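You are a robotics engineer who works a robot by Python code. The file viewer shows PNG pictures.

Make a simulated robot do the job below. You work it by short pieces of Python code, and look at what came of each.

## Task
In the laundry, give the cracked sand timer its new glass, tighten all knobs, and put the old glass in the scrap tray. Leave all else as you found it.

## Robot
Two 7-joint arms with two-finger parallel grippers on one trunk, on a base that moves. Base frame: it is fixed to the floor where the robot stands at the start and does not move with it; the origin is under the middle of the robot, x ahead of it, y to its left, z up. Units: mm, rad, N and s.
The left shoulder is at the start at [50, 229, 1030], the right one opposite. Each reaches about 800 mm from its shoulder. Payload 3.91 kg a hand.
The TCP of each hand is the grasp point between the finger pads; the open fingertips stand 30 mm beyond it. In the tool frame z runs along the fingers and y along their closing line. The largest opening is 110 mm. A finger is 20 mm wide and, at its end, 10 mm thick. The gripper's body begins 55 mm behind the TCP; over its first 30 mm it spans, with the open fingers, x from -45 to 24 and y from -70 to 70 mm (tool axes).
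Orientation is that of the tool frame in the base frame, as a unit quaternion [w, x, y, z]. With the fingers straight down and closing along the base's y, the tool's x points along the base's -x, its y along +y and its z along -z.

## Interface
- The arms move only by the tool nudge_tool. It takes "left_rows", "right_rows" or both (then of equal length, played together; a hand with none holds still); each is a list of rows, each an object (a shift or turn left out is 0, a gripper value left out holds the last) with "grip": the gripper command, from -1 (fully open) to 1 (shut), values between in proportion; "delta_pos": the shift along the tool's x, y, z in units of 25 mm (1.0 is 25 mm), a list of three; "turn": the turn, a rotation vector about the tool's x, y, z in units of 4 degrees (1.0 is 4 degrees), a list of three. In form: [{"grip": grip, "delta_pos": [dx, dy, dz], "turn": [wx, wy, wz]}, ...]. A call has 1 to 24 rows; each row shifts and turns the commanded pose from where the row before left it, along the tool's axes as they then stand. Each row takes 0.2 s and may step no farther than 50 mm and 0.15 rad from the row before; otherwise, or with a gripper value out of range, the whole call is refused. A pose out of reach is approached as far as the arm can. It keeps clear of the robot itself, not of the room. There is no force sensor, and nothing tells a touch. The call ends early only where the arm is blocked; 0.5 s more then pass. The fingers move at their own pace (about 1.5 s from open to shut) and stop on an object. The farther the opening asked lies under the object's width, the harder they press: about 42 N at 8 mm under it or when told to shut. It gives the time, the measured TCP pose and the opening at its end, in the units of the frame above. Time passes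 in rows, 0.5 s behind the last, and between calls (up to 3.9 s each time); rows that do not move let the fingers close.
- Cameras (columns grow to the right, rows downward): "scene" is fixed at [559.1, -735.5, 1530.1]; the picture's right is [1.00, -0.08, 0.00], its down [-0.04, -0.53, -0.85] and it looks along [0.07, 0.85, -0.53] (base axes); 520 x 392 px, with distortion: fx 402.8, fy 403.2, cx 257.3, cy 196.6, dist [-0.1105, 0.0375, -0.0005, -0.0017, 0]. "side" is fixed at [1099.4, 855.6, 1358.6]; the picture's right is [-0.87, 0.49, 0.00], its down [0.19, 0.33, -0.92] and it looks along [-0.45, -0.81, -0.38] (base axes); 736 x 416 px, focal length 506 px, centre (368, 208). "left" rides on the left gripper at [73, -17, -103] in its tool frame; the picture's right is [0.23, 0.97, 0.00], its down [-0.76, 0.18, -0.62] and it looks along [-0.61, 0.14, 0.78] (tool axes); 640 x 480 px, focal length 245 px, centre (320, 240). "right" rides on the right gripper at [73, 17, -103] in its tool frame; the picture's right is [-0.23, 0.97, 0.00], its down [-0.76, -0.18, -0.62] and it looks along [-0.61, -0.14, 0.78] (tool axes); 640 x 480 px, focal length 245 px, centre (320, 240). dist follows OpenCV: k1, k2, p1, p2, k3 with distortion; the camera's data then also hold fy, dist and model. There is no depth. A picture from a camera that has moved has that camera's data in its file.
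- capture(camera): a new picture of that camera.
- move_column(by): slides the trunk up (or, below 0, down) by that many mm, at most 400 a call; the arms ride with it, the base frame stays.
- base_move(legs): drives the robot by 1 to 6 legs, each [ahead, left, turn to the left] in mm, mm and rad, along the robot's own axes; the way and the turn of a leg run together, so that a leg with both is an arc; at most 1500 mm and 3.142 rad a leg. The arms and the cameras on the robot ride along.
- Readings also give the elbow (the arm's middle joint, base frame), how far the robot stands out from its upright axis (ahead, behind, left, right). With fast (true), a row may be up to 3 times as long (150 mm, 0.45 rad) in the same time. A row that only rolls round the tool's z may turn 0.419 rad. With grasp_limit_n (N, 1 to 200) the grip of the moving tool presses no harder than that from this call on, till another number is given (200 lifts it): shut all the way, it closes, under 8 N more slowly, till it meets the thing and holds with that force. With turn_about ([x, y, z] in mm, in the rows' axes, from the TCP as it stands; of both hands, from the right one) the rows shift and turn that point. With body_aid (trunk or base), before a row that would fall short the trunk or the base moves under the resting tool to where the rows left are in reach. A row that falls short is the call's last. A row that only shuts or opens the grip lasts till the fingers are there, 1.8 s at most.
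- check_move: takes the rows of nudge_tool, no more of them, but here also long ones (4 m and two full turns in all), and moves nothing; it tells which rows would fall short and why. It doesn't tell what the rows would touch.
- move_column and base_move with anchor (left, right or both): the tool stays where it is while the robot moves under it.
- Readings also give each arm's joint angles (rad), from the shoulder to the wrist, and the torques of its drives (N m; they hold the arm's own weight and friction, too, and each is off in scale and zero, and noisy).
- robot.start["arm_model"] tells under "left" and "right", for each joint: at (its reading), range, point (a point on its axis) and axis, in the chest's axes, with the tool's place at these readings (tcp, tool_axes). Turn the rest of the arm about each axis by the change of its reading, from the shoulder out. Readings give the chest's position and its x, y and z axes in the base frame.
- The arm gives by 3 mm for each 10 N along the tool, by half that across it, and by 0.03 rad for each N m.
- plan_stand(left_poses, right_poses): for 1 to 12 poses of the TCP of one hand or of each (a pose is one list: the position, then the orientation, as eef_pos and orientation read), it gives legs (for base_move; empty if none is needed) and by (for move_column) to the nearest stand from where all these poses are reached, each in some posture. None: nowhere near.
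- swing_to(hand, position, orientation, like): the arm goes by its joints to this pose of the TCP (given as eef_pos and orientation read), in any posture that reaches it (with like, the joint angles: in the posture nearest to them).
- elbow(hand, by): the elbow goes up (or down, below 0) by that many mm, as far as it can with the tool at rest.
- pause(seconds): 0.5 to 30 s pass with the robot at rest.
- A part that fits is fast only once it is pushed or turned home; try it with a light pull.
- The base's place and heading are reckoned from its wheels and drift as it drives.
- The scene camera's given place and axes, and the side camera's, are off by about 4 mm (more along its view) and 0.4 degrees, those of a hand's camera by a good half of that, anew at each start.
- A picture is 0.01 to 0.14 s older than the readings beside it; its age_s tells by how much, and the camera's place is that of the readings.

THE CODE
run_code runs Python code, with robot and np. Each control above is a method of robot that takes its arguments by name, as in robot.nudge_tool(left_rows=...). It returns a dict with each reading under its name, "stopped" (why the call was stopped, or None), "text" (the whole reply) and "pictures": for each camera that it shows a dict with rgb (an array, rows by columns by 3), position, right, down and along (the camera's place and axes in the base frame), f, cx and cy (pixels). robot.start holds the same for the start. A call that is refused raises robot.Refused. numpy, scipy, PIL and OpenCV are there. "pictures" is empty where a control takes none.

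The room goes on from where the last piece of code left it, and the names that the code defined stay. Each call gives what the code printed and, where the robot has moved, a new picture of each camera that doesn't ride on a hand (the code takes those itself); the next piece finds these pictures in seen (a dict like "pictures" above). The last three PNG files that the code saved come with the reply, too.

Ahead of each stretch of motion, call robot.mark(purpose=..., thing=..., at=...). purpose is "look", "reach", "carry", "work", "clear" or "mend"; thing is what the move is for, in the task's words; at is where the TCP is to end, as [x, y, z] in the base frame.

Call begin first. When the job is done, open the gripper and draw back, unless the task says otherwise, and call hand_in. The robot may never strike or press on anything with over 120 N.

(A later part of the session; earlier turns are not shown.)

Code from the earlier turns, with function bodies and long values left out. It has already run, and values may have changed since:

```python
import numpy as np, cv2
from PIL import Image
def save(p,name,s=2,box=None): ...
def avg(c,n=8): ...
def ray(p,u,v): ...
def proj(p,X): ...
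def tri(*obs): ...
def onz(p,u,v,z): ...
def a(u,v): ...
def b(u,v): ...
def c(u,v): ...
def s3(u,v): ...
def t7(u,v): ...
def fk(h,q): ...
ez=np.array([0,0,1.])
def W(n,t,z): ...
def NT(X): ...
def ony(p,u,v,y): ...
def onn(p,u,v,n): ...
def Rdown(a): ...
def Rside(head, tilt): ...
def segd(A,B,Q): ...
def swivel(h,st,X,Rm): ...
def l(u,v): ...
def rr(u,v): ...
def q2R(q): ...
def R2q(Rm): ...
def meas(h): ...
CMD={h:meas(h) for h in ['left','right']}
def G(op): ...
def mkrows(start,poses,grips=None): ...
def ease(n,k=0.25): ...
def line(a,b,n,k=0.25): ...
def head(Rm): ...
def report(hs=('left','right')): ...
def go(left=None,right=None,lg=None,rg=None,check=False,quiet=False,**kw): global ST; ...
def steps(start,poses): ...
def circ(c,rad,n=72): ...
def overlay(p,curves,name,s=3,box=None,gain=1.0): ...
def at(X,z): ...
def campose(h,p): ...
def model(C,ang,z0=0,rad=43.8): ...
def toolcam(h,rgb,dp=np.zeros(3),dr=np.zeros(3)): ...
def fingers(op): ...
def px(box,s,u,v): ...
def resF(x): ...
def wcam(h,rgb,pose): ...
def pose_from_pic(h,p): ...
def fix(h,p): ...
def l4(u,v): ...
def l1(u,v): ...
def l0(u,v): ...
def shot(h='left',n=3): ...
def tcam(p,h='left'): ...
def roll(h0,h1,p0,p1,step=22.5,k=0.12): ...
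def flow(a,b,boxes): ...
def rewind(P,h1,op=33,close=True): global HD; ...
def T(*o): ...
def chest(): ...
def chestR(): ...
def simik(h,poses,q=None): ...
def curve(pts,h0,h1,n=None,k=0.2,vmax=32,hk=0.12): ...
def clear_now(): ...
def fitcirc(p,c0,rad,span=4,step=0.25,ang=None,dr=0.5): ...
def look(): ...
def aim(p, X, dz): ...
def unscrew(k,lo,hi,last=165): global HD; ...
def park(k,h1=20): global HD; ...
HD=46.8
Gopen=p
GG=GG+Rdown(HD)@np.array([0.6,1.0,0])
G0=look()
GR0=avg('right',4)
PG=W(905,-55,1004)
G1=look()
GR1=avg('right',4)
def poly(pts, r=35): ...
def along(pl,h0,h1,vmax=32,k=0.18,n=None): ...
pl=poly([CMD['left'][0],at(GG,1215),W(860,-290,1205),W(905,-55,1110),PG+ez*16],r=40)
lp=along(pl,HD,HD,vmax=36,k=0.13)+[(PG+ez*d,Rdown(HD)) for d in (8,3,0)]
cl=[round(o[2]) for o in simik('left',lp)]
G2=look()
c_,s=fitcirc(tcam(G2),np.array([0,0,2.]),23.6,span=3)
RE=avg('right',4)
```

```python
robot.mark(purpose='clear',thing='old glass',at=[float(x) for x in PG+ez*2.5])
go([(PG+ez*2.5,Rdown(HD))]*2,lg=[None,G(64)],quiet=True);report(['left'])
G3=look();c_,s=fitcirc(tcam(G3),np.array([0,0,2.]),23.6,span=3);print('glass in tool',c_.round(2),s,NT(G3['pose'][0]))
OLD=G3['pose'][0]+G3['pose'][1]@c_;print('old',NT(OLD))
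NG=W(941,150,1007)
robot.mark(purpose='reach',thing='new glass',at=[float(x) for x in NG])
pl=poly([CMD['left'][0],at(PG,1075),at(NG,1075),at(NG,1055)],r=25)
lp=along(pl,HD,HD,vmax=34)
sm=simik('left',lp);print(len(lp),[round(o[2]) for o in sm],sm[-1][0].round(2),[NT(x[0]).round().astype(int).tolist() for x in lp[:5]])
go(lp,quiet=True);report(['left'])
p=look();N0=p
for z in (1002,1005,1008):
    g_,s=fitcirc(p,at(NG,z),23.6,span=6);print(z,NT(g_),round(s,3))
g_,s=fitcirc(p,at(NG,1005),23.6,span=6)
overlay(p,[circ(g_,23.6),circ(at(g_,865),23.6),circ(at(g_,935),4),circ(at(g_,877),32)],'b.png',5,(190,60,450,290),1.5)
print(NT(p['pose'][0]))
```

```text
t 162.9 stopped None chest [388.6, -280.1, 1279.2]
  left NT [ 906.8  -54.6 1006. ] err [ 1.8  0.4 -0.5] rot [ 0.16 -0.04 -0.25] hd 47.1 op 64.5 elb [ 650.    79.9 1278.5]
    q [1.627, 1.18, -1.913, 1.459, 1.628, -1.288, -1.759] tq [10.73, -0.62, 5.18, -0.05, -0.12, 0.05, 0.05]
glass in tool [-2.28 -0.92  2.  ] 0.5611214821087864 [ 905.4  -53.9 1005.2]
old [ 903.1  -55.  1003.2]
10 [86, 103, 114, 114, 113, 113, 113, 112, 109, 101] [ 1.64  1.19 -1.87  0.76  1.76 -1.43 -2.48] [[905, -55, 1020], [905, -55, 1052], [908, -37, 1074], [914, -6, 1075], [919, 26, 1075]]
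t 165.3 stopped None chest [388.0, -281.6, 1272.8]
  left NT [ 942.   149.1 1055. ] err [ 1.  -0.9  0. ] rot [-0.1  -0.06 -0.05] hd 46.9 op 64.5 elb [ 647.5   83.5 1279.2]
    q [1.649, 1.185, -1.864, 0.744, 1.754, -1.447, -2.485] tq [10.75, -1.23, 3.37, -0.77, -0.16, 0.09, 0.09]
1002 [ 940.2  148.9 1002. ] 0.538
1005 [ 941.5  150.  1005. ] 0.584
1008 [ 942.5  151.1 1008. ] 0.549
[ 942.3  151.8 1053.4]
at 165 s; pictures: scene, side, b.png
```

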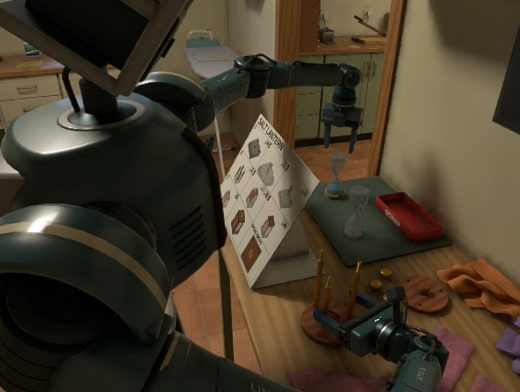

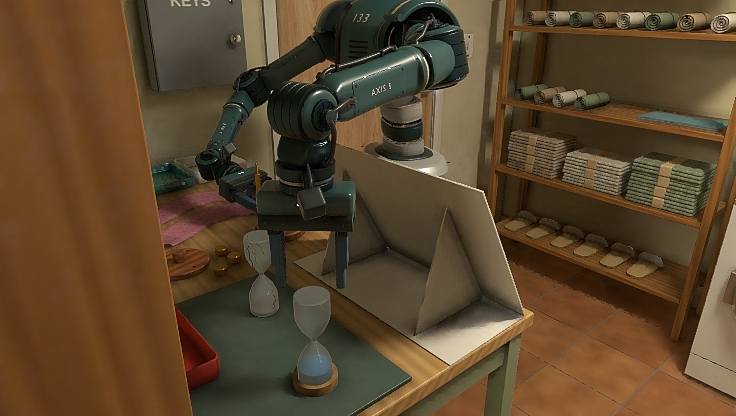

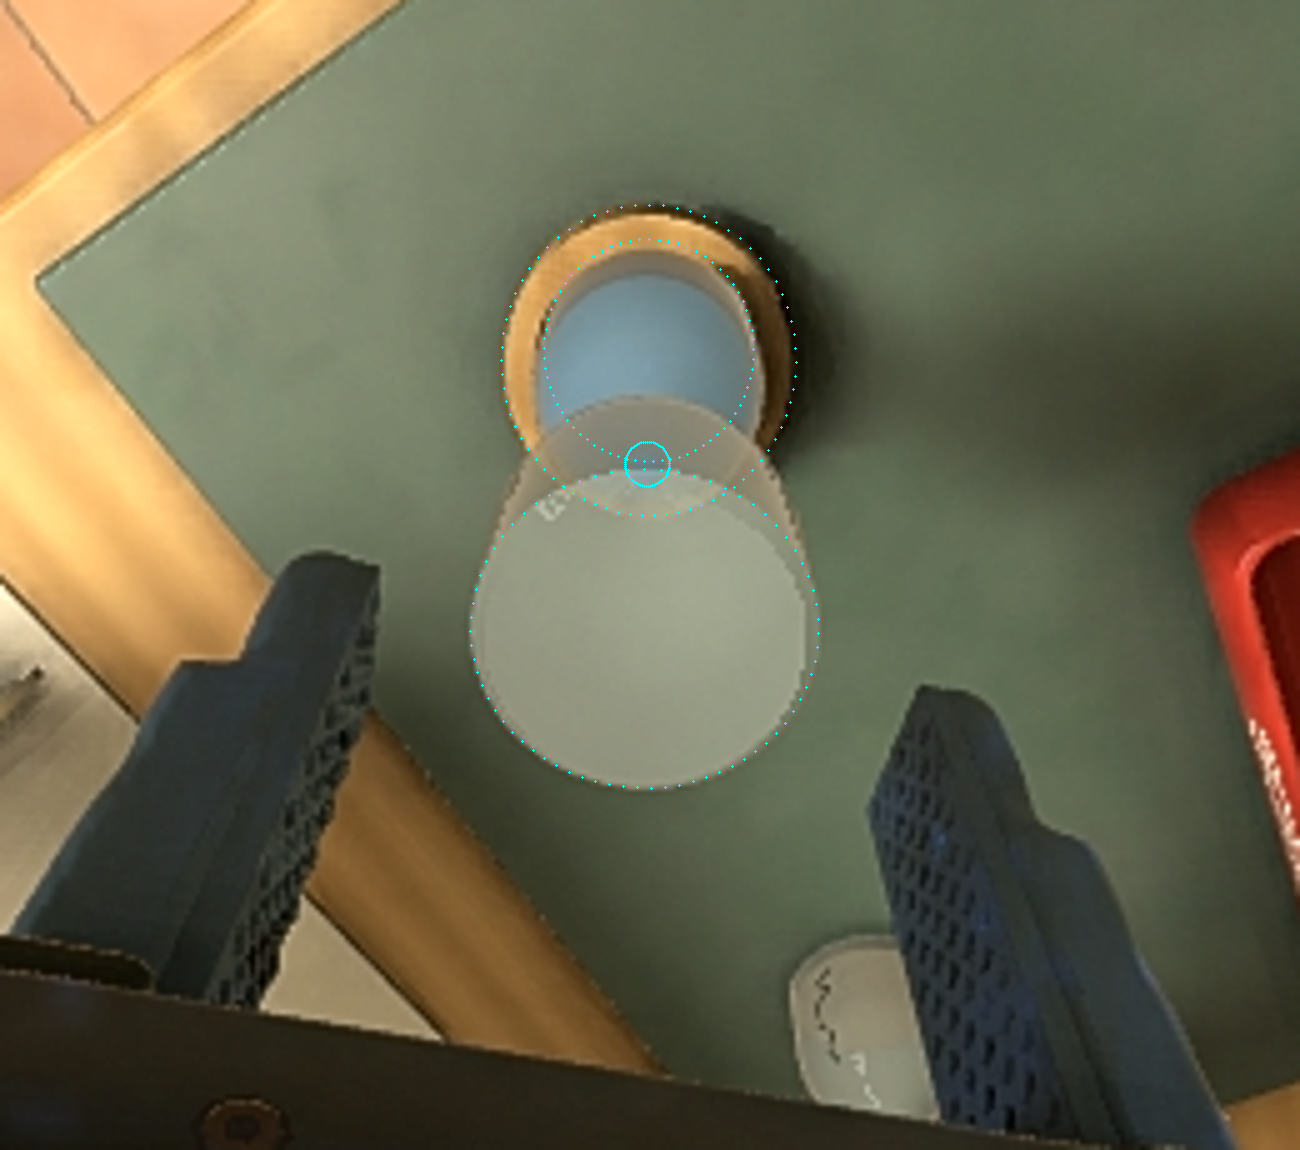

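```python
NG=W(940.5,148.8,1008)
go(line(CMD['left'],(NG,Rdown(HD)),6),quiet=True);report(['left'])
p=look();N1=p
for z in (0,1,2,3,4):
    c_,s=fitcirc(tcam(p),np.array([0,0,float(z)]),23.6,span=3);print('glass in tool',c_.round(2),round(s,3))
c_,s=fitcirc(tcam(p),np.array([0,0,2.]),23.6,span=3)
overlay(tcam(p),[circ(c_,23.6),circ([0,0,2],.3),circ(c_+[0,0,70],4),circ(c_+[0,0,128],31)],'b.png',5,(200,80,440,290),1.5)
print(NT(p['pose'][0]))
```

```text
t 166.8 stopped None chest [388.0, -281.1, 1277.6]
  left NT [ 941.2  149.8 1007.5] err [ 0.7  1.  -0.5] rot [-0.16  0.04 -0.05] hd 46.9 op 64.5 elb [ 657.5   76.8 1260.6]
    q [1.506, 1.155, -1.855, 0.702, 1.82, -1.332, -2.508] tq [10.47, 0.28, 3.1, -1.39, -0.07, 0.08, 0.04]
glass in tool [0.49 0.8  0.  ] 0.641
glass in tool [-0.21  0.89  1.  ] 0.71
glass in tool [-0.99  0.89  2.  ] 0.729
glass in tool [-1.73  1.    3.  ] 0.695
glass in tool [-2.46  0.88  4.  ] 0.632
[ 941.3  149.6 1006.7]
at 167 s; pictures: scene, side, b.png
```

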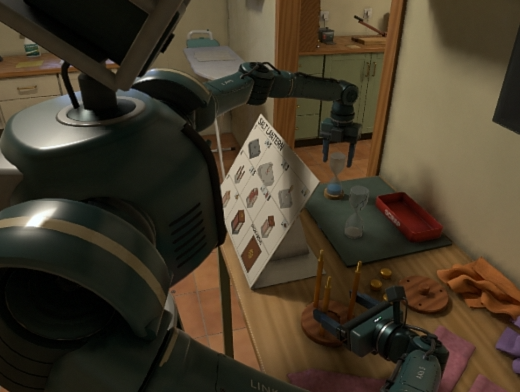

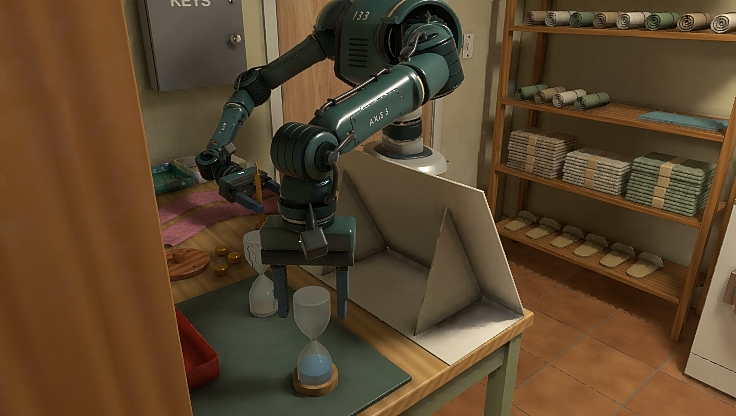

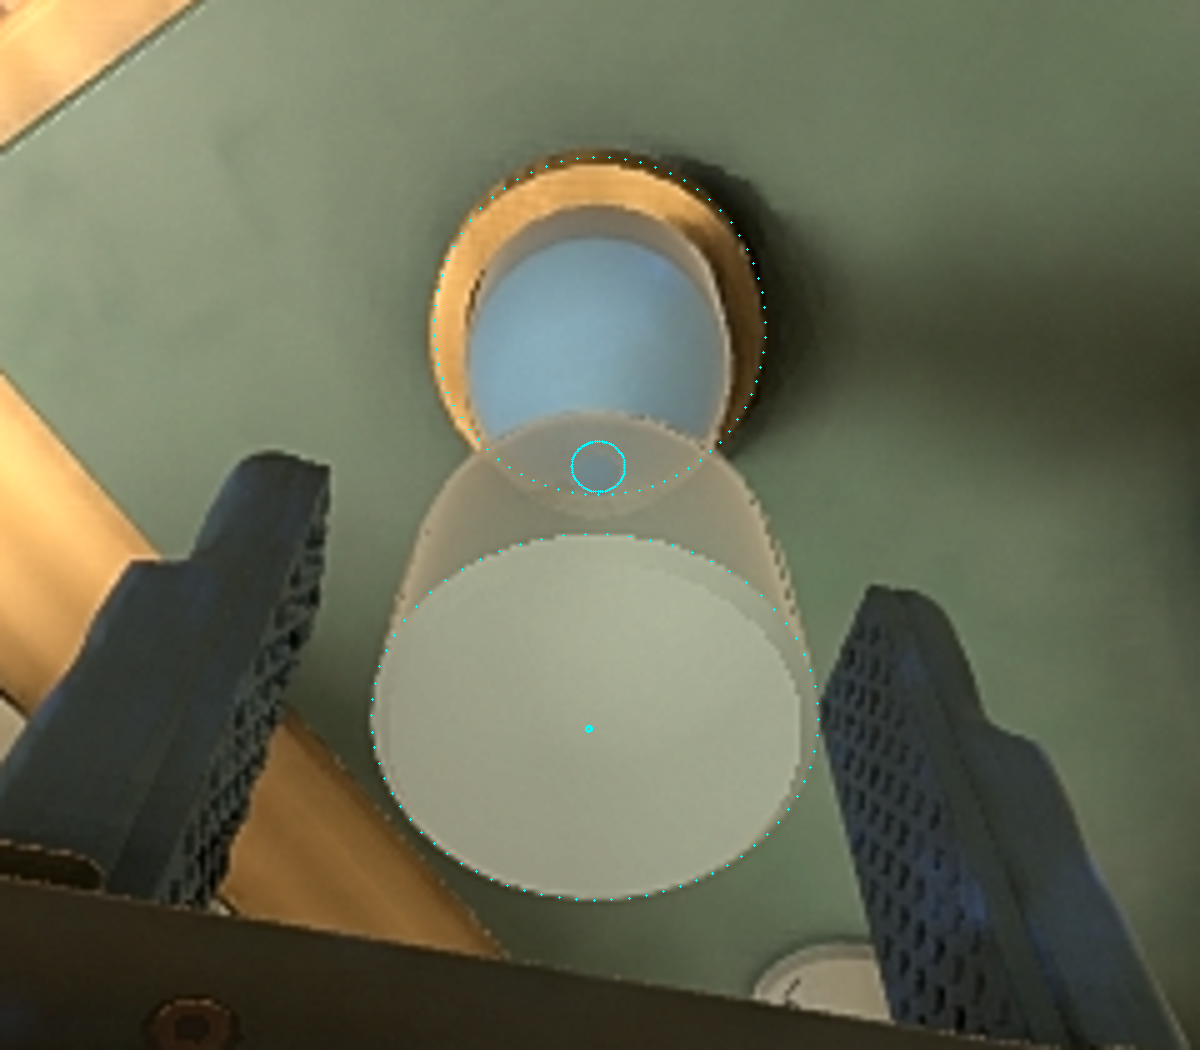

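```python
NG=NG+Rdown(HD)@np.array([-0.2,0.7,0])
go([(NG,Rdown(HD))]*2,lg=[None,1],grasp_limit_n=14,quiet=True);report(['left'])
robot.mark(purpose='carry',thing='new glass',at=[float(x) for x in GG])
go([(NG+ez*d,Rdown(HD)) for d in (2,6,12,20,28)],quiet=True);report(['left'])
p=look();N2=p
for z in (1,2,3):
    c_,s=fitcirc(tcam(p),np.array([0,0,float(z)]),23.6,span=3);print('glass in tool',c_.round(2),round(s,3))
overlay(tcam(p),[circ([-0.55,0.16,2],23.6),circ([0,0,142],23.6),circ([0,0,72],4)],'b.png',4,(170,40,470,320),1.5)
save(avg('side',4),'c.png',5,(200,170,400,410))
```

```text
t 168.5 stopped None chest [387.9, -281.1, 1277.6]
  left NT [ 940.3  148.  1006.7] err [-0.6 -0.2 -1.3] rot [-0.16  0.04 -0.05] hd 46.9 op 46.5 elb [ 654.9   77.4 1264.1]
    q [1.508, 1.157, -1.855, 0.709, 1.819, -1.33, -2.503] tq [10.13, -0.02, 3.09, -1.59, -0.1, 0.04, 0.02]
t 170.0 stopped None chest [388.0, -281.0, 1277.6]
  left NT [ 940.5  149.9 1035.3] err [-0.4  1.7 -0.7] rot [-0.06  0.1  -0.15] hd 47.0 op 46.5 elb [ 651.9   82.9 1274. ]
    q [1.576, 1.182, -1.84, 0.74, 1.768, -1.393, -2.485] tq [10.23, -1.1, 3.84, -1.35, 0.01, -0.06, 0.0]
glass in tool [ 0.11 -0.11  1.  ] 0.797
glass in tool [-0.58 -0.    2.  ] 0.778
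glass in tool [-1.28  0.16  3.  ] 0.7
at 170 s; pictures: scene, side, b.png, c.png
```

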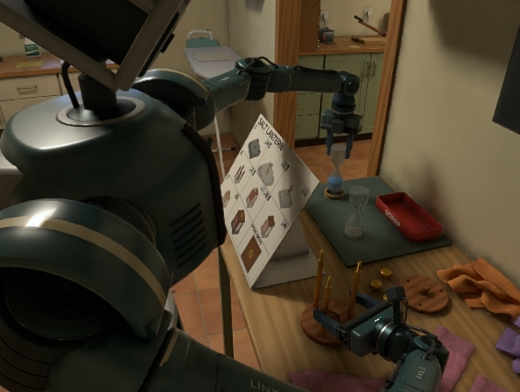

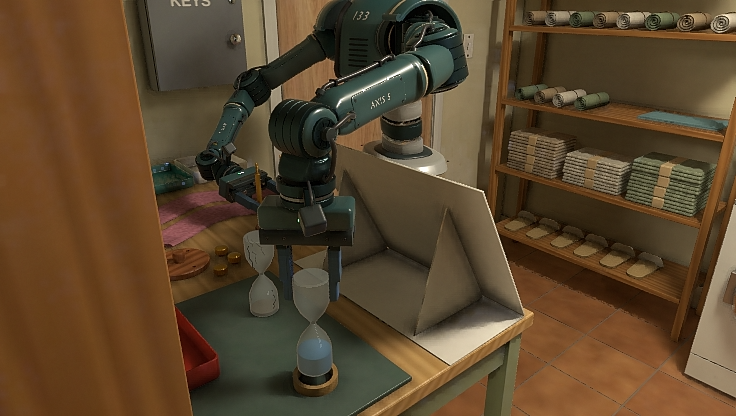

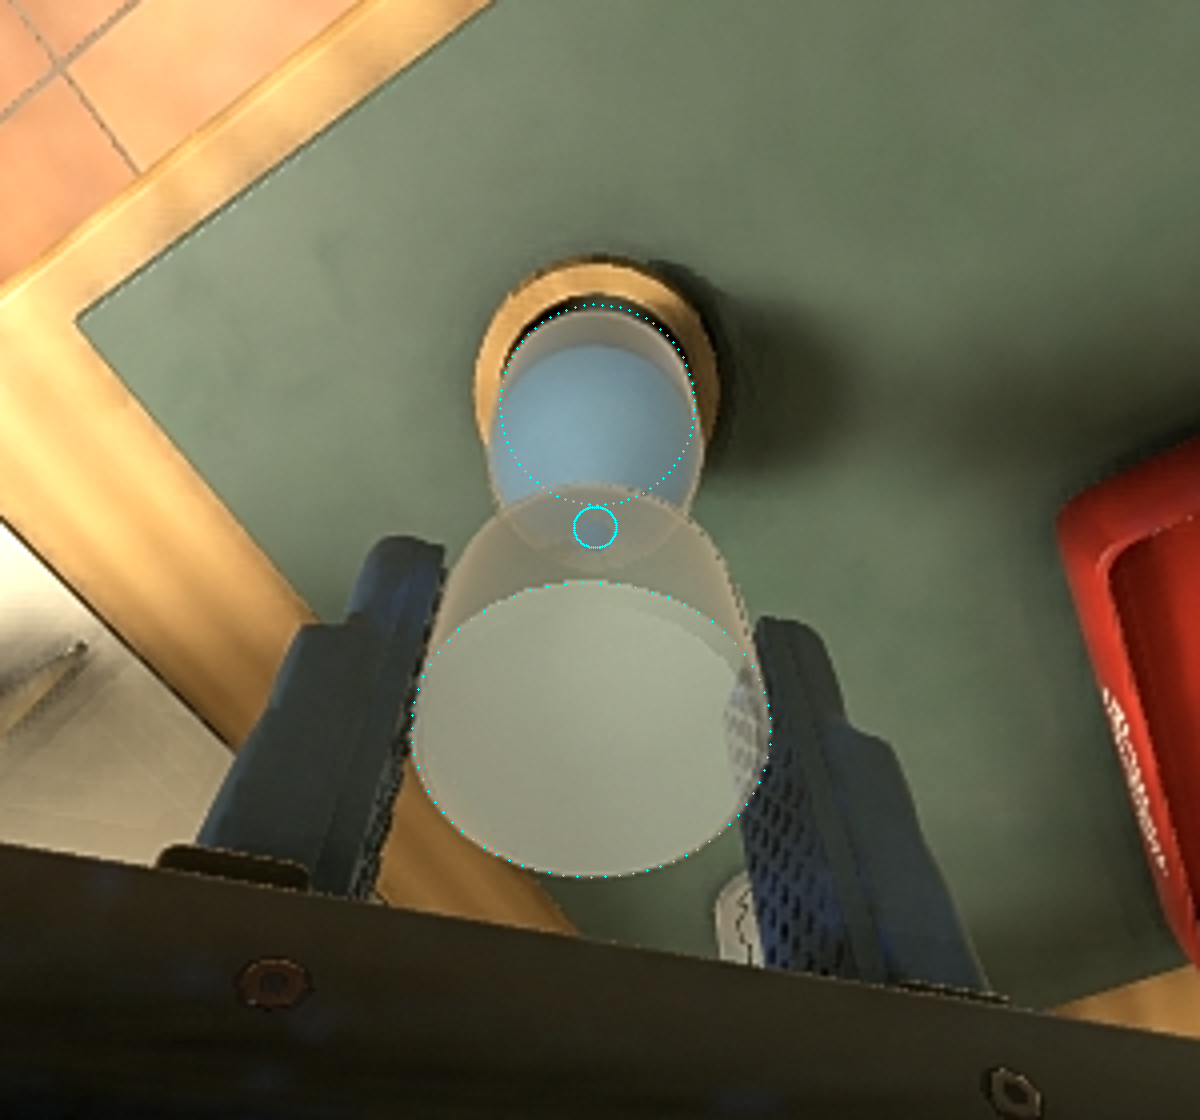

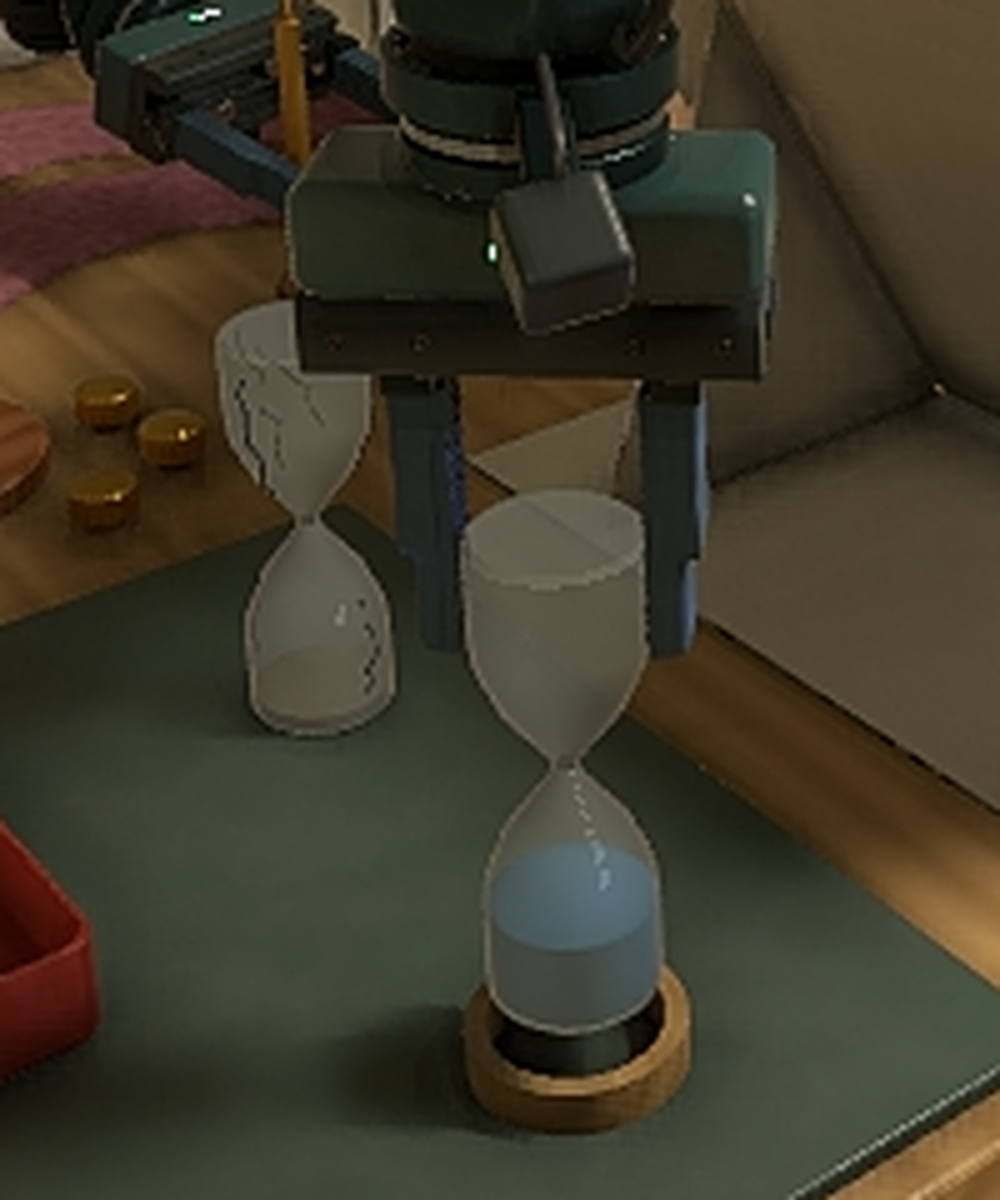

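```python
pl=poly([CMD['left'][0],W(930,125,1200),W(860,-285,1205),at(GG,1210),at(GG,1188)],r=60)
lp=along(pl,HD,HD,vmax=40,k=0.15)
sm=simik('left',lp);print(len(lp),min(round(o[2]) for o in sm),[NT(x[0]).round().astype(int).tolist() for x in lp])
t=go(lp,check=True)
assert t.startswith('every')
go(lp,quiet=True);report(['left'])
assert np.linalg.norm(meas('left')[0]-CMD['left'][0])<4
go(line(CMD['left'],(GG+ez*18,Rdown(HD)),9),quiet=True);report(['left'])
N3=look();NR3=avg('right',4)
c_,s=fitcirc(tcam(N3),np.array([0,0,2.]),23.6,span=3);print('glass in tool',c_.round(2),round(s,3),NT(N3['pose'][0]))
overlay(tcam(N3),[circ([-0.55,0.16,2],23.6),circ([0,0,142],23.6),circ([0,0,72],4)],'b.png',4,(170,40,470,320),1.5)
def side_by_side(ps,box,s,name,gain=1.3):
    ims=[np.array(Image.fromarray(np.clip(p['rgb']*gain,0,255).astype(np.uint8)).crop(box).resize((int((box[2]-box[0])*s),int((box[3]-box[1])*s)),Image.BICUBIC)) for p in ps]
    Image.fromarray(np.hstack(ims)).save(name)
side_by_side([GR1,NR3],(280,170,390,280),7,'a.png')
```

```text
21 96 [[940, 146, 1048], [938, 143, 1071], [936, 138, 1107], [934, 133, 1145], [930, 118, 1180], [923, 86, 1198], [917, 48, 1201], [910, 10, 1201], [904, -28, 1202], [898, -66, 1202], [891, -103, 1203], [885, -141, 1203], [878, -179, 1204], [872, -217, 1204], [862, -254, 1205], [838, -283, 1206], [803, -299, 1207], [766, -309, 1208], [731, -318, 1208], [710, -323, 1200], [710, -323, 1188]]
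every row is in reach
t 174.6 stopped None chest [388.0, -280.7, 1277.7]
  left NT [ 709.2 -323.5 1187.3] err [-0.6 -0.4 -0.7] rot [-0.06  0.1  -0.15] hd 47.0 op 46.5 elb [ 704.5  -19.6 1378. ]
    q [2.018, 0.745, -1.721, 2.105, 1.93, -1.543, -0.696] tq [10.48, -1.08, 4.99, -1.97, -0.07, 0.05, 0.06]
t 176.8 stopped None chest [387.7, -280.2, 1278.6]
  left NT [ 712.  -325.5 1029.8] err [ 2.3 -2.4 -1.2] rot [ 0.    0.   -0.15] hd 47.0 op 46.5 elb [ 732.1  -37.3 1305.3]
    q [1.717, 0.712, -1.946, 2.14, 1.513, -1.276, -0.613] tq [11.62, -1.12, 5.01, 0.53, -0.08, -0.02, 0.07]
glass in tool [-0.64  0.19  2.  ] 0.855 [ 710.6 -322.6 1028.2]
at 177 s; pictures: scene, side, b.png, a.png
```

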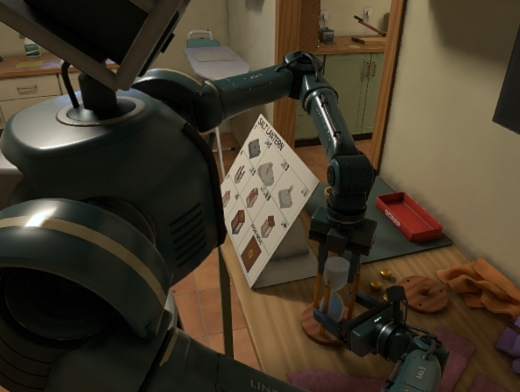

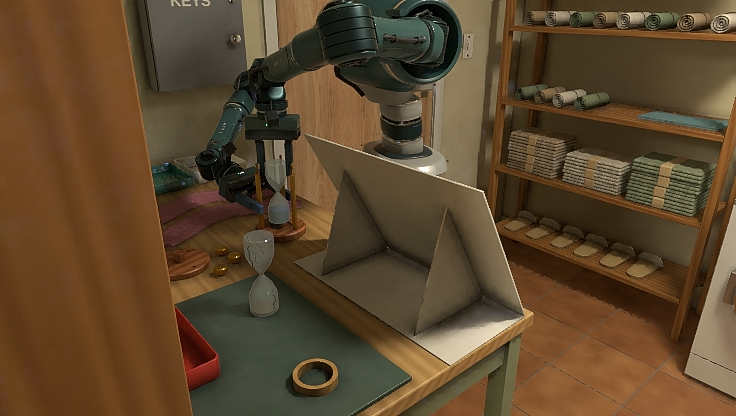

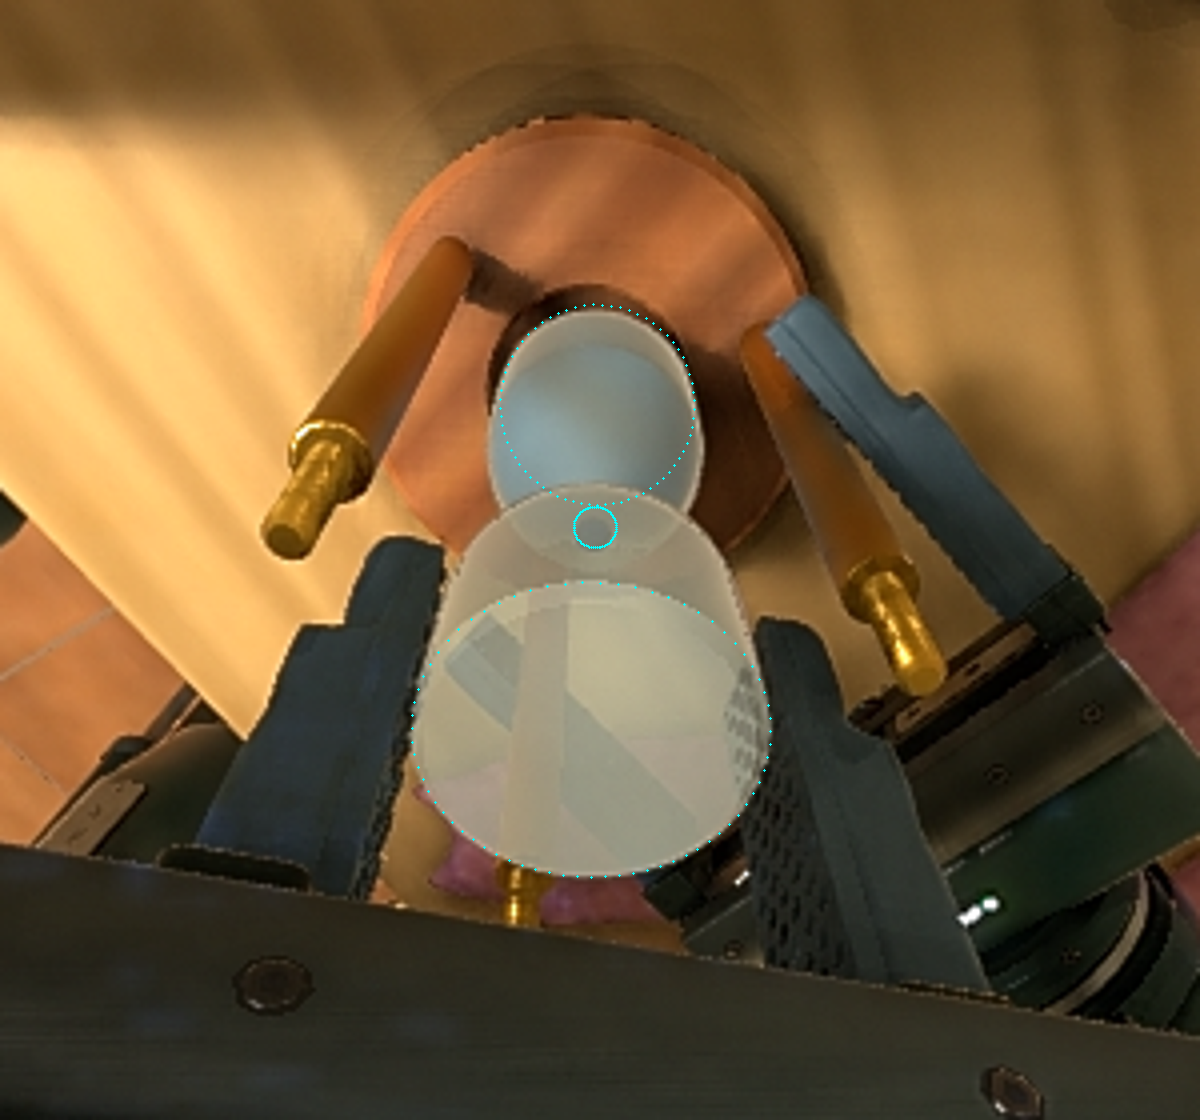

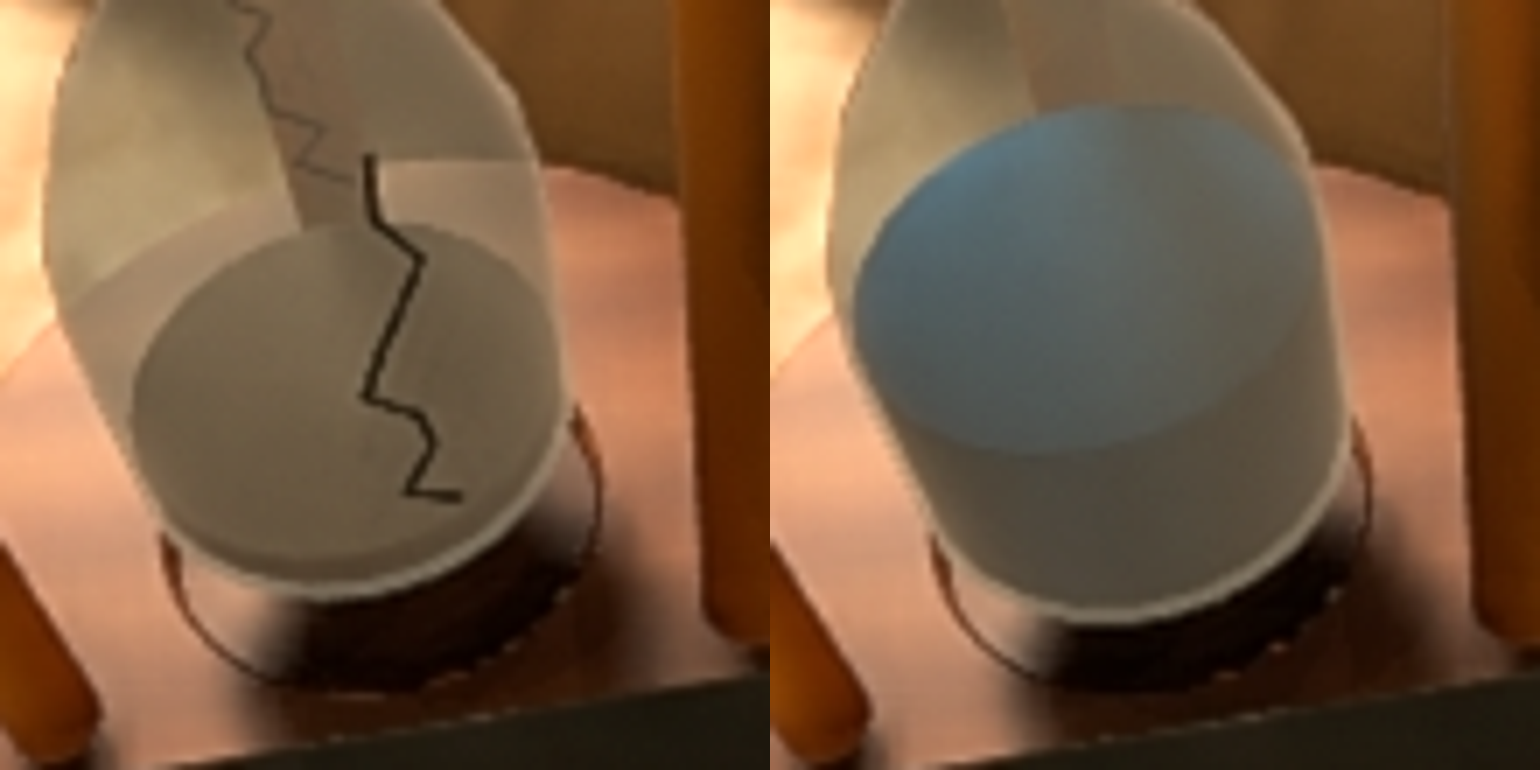

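```python
angs=np.radians(np.r_[np.arange(-95,-75,2),np.arange(-62,62,2.)])
for nm,p,tz in [('Gopen',Gopen,1012.3),('G0',G0,1012.2),('G1',G1,1032),('N3',N3,1029.2)]:
    c_,s=fitcirc(tcam(p),np.array([0,0,tz-873]),58,span=4,ang=angs,dr=0.8)
    c2,s2=fitcirc(tcam(p),np.array([0,0,tz-875.5]),25.3,span=4,ang=np.radians(np.arange(-80,80,3.)),dr=0.6)
    c3,s3_=fitcirc(tcam(p),np.array([0,0,141.]),23.6,span=3,ang=np.radians(np.arange(-60,60,3.)),dr=0.6)
    print(nm,'base',c_.round(2),round(s,2),'recess',c2.round(2),round(s2,2),'glass foot',c3.round(2),round(s3_,2))
overlay(tcam(N3),[circ(c_,58),circ(c2,25.3),circ(c3,23.6)],'b.png',9,(250,60,390,190),1.5)
side_by_side([G0,G1,N3],(280,100,360,180),6,'a.png')
```

```text
Gopen base [  0.45   1.12 139.3 ] 0.7 recess [ -0.61   1.21 136.8 ] 1.11 glass foot [  0.61   1.13 141.  ] 1.17
G0 base [ 2.000e-02 -4.700e-01  1.392e+02] 0.69 recess [ -1.33  -0.21 136.7 ] 1.14 glass foot [-1.10e-01 -4.50e-01  1.41e+02] 1.17
G1 base [  0.17  -0.53 159.  ] 0.67 recess [ -4.52   0.52 156.5 ] 1.14 glass foot [  0.16  -0.43 141.  ] 1.21
N3 base [ -0.69  -2.09 156.2 ] 0.71 recess [ -4.95   0.71 153.7 ] 1.17 glass foot [ -0.68  -0.28 141.  ] 1.19
at 177 s; pictures: b.png, a.png
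```

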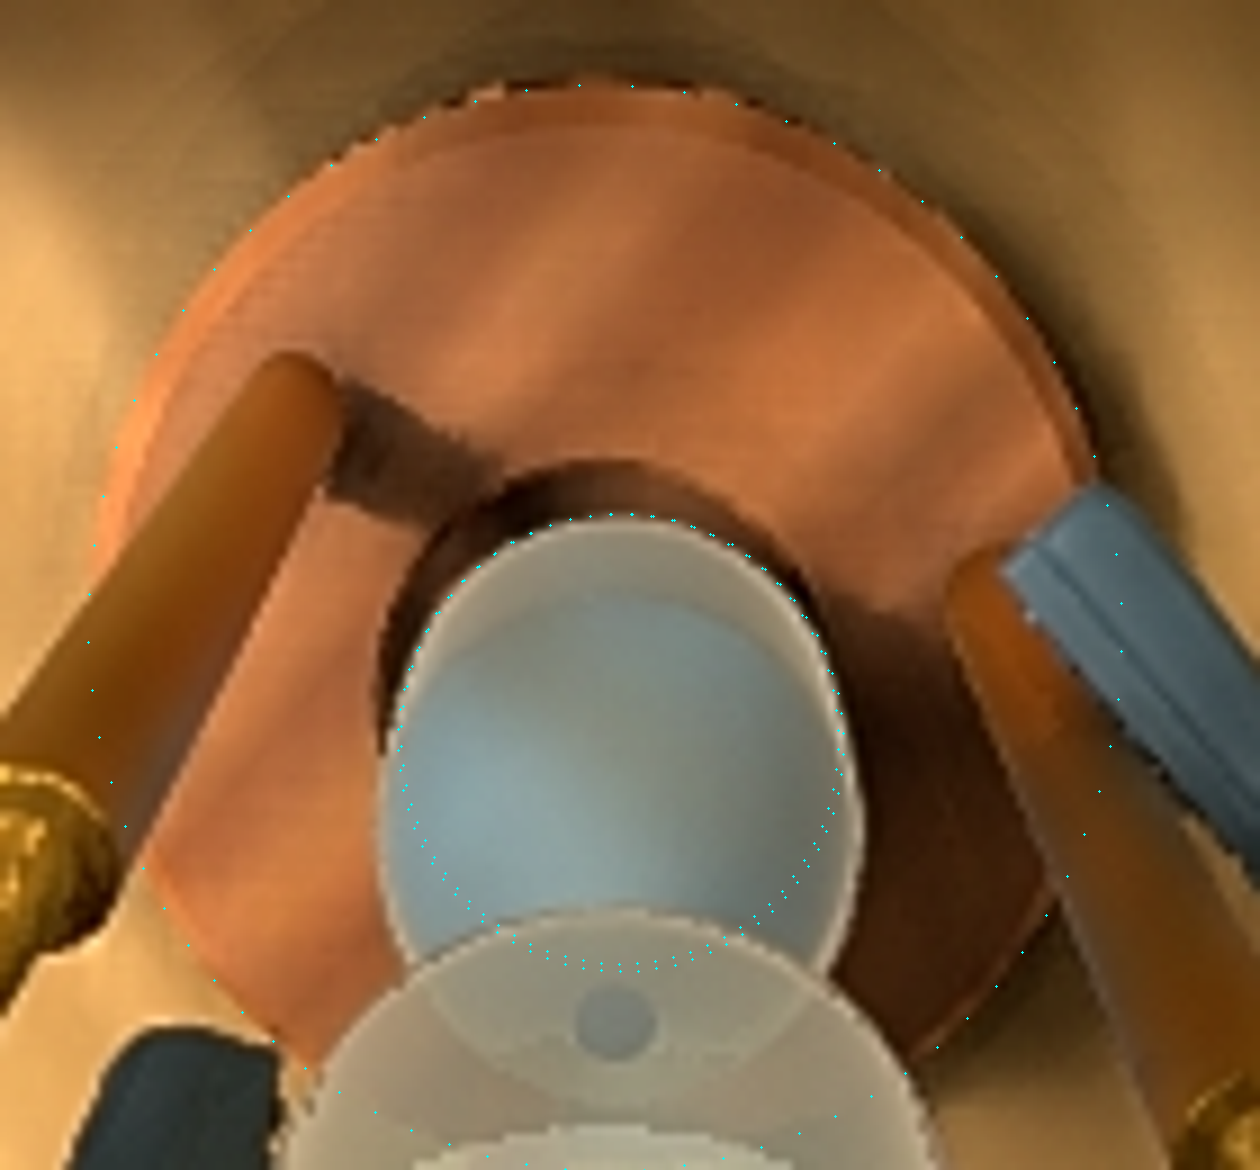

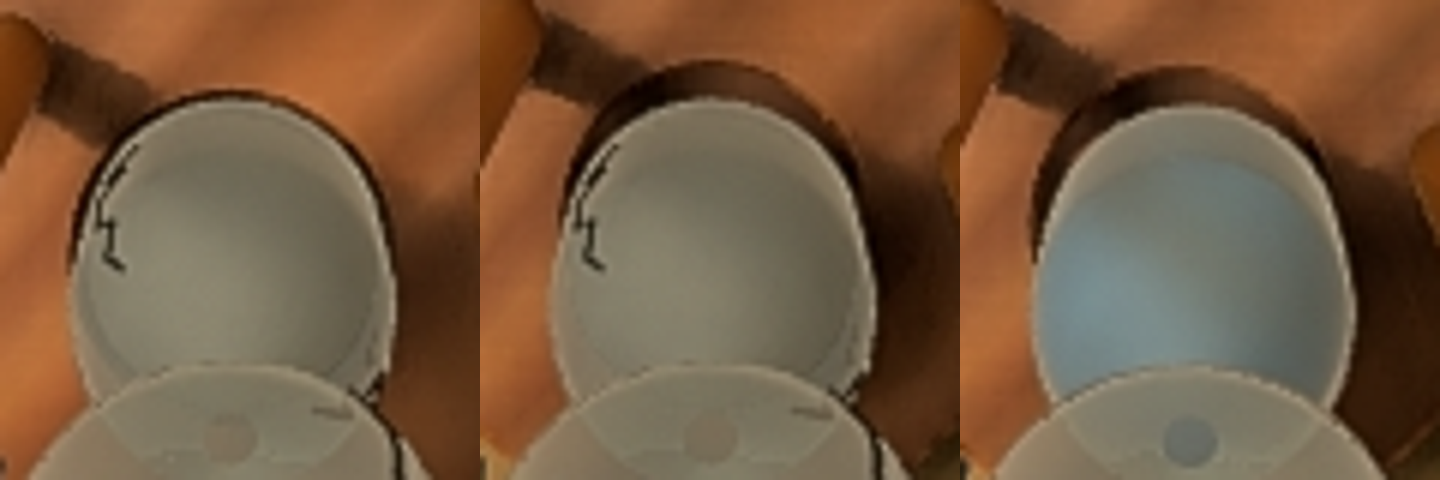

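```python
GN=GG+Rdown(HD)@np.array([0,-1.7,0])
go([(GN+ez*d,Rdown(HD)) for d in (15,11,8.5)],quiet=True);report(['left'])
def seat_off(p):
    tz=(p['pose'][0][2]+meas('left')[0][2])/2
    c_,s=fitcirc(tcam(p),np.array([0,0,tz-873]),58,span=4,ang=angs,dr=0.8)
    c3,s3_=fitcirc(tcam(p),np.array([0,0,141.]),23.6,span=3,ang=np.radians(np.arange(-60,60,3.)),dr=0.6)
    print('tz',round(tz,1),'base',c_.round(2),'foot',c3.round(2));return (c_-c3)[:2]
N4=look();off=seat_off(N4);print(off)
NR4=avg('right',4)
side_by_side([G0,N4],(280,100,360,180),8,'a.png');side_by_side([GR0,NR4],(280,170,390,280),7,'b.png')
```

```text
t 177.9 stopped None chest [387.7, -280.2, 1278.6]
  left NT [ 708.9 -322.8 1019.8] err [ 0.4 -0.9 -1.7] rot [-0.06  0.1  -0.15] hd 47.0 op 46.5 elb [ 729.3  -35.7 1304.9]
    q [1.698, 0.714, -1.958, 2.142, 1.487, -1.264, -0.606] tq [11.11, -0.61, 5.12, 0.23, -0.01, 0.01, -0.02]
tz 1020.1 base [ -0.92   1.1  147.12] foot [ -0.66  -0.22 141.  ]
[-0.26473694  1.31282196]
at 178 s; pictures: scene, side, a.png, b.png
```

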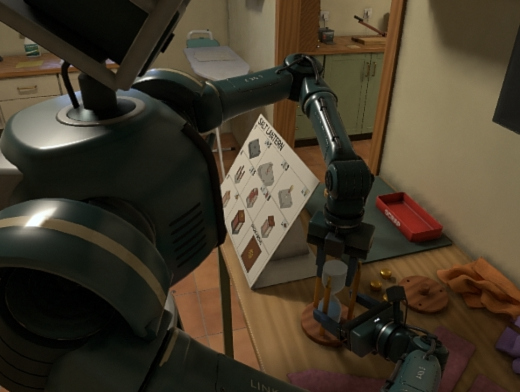

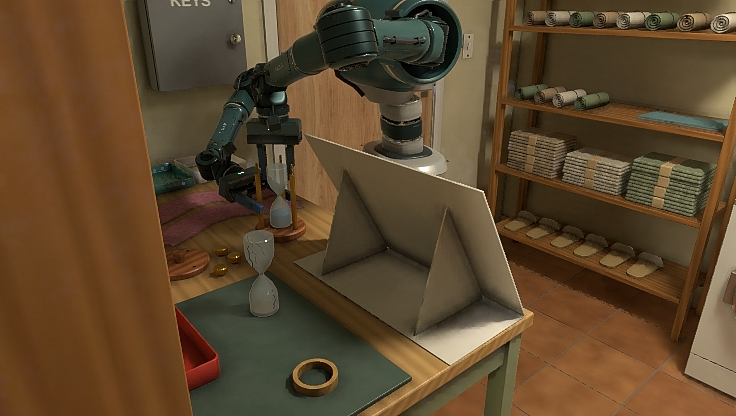

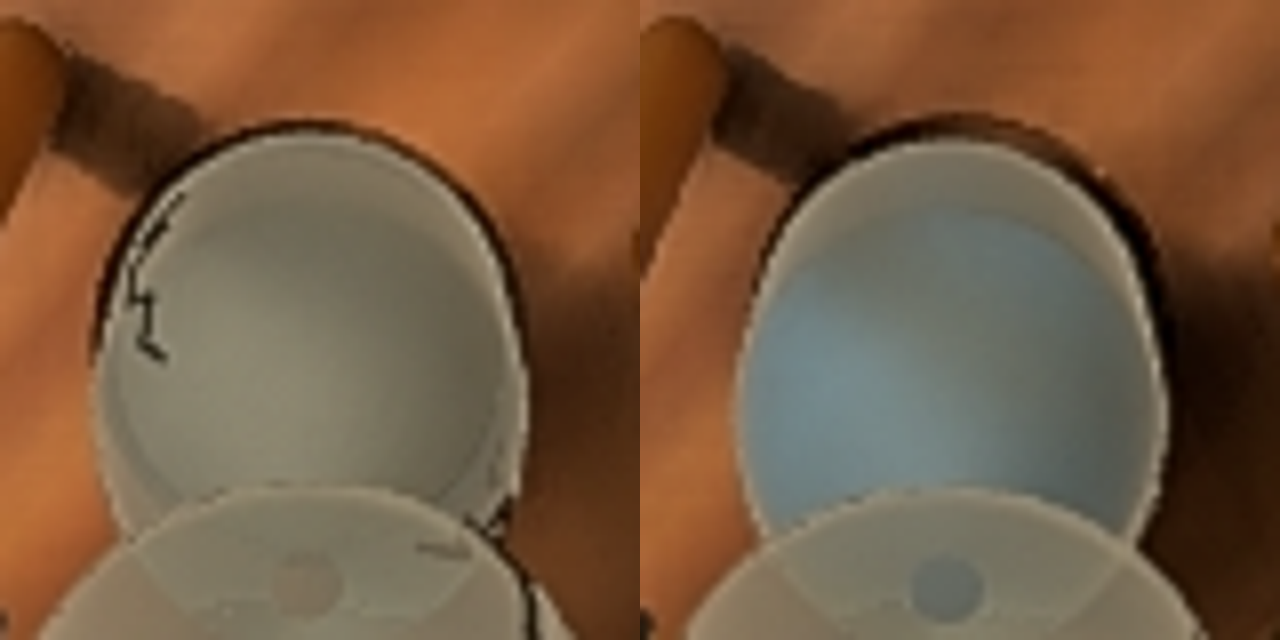

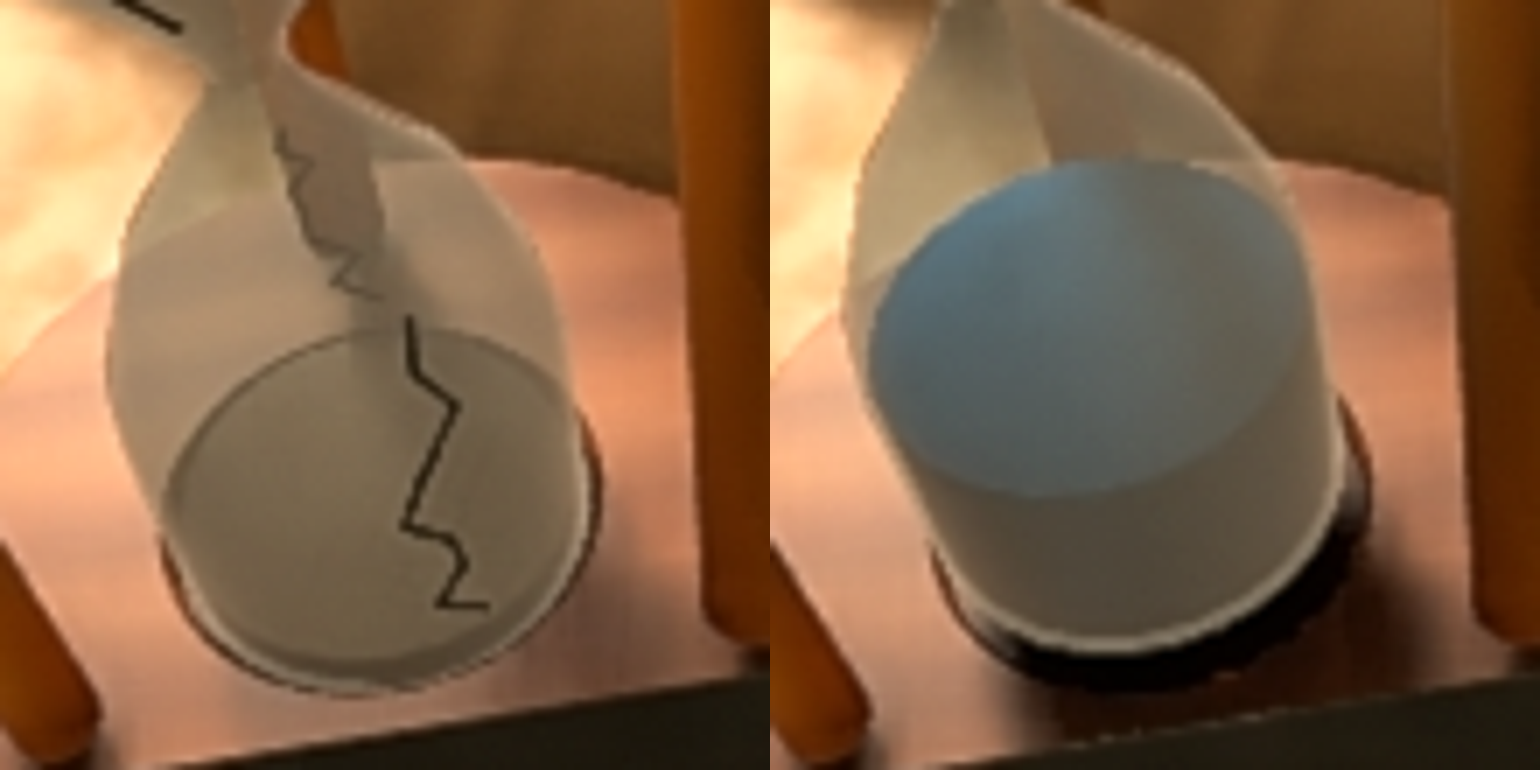

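```python
GN=GN+Rdown(HD)@np.array([-0.2,1.2,0])
robot.mark(purpose='work',thing='new glass (seat in the recess)',at=[float(x) for x in GN])
go([(GN+ez*d,Rdown(HD)) for d in (8,6.5,4.5,2.5,1,0)],quiet=True);report(['left'])
N5=look();off=seat_off(N5);print(off)
c_,s=fitcirc(tcam(N5),np.array([0,0,2.]),23.6,span=3);print('glass in tool',c_.round(2),round(s,3))
NR5=avg('right',4)
side_by_side([G0,N5],(280,100,360,180),8,'a.png');side_by_side([GR0,NR5],(280,170,390,280),7,'b.png')
```

```text
t 179.3 stopped None chest [387.6, -280.2, 1278.6]
  left NT [ 709.1 -324.4 1012.2] err [-0.1 -1.5 -0.8] rot [ 0.    0.   -0.15] hd 47.0 op 46.5 elb [ 733.3  -38.5 1292.9]
    q [1.681, 0.707, -1.967, 2.131, 1.468, -1.253, -0.604] tq [10.59, -1.3, 4.51, 0.19, -0.03, -0.07, 0.02]
tz 1012.5 base [ -0.72  -0.33 139.54] foot [ -0.8   -0.31 141.  ]
[ 0.08445015 -0.02181759]
glass in tool [-0.6   0.18  2.  ] 0.815
at 179 s; pictures: scene, side, a.png, b.png
```

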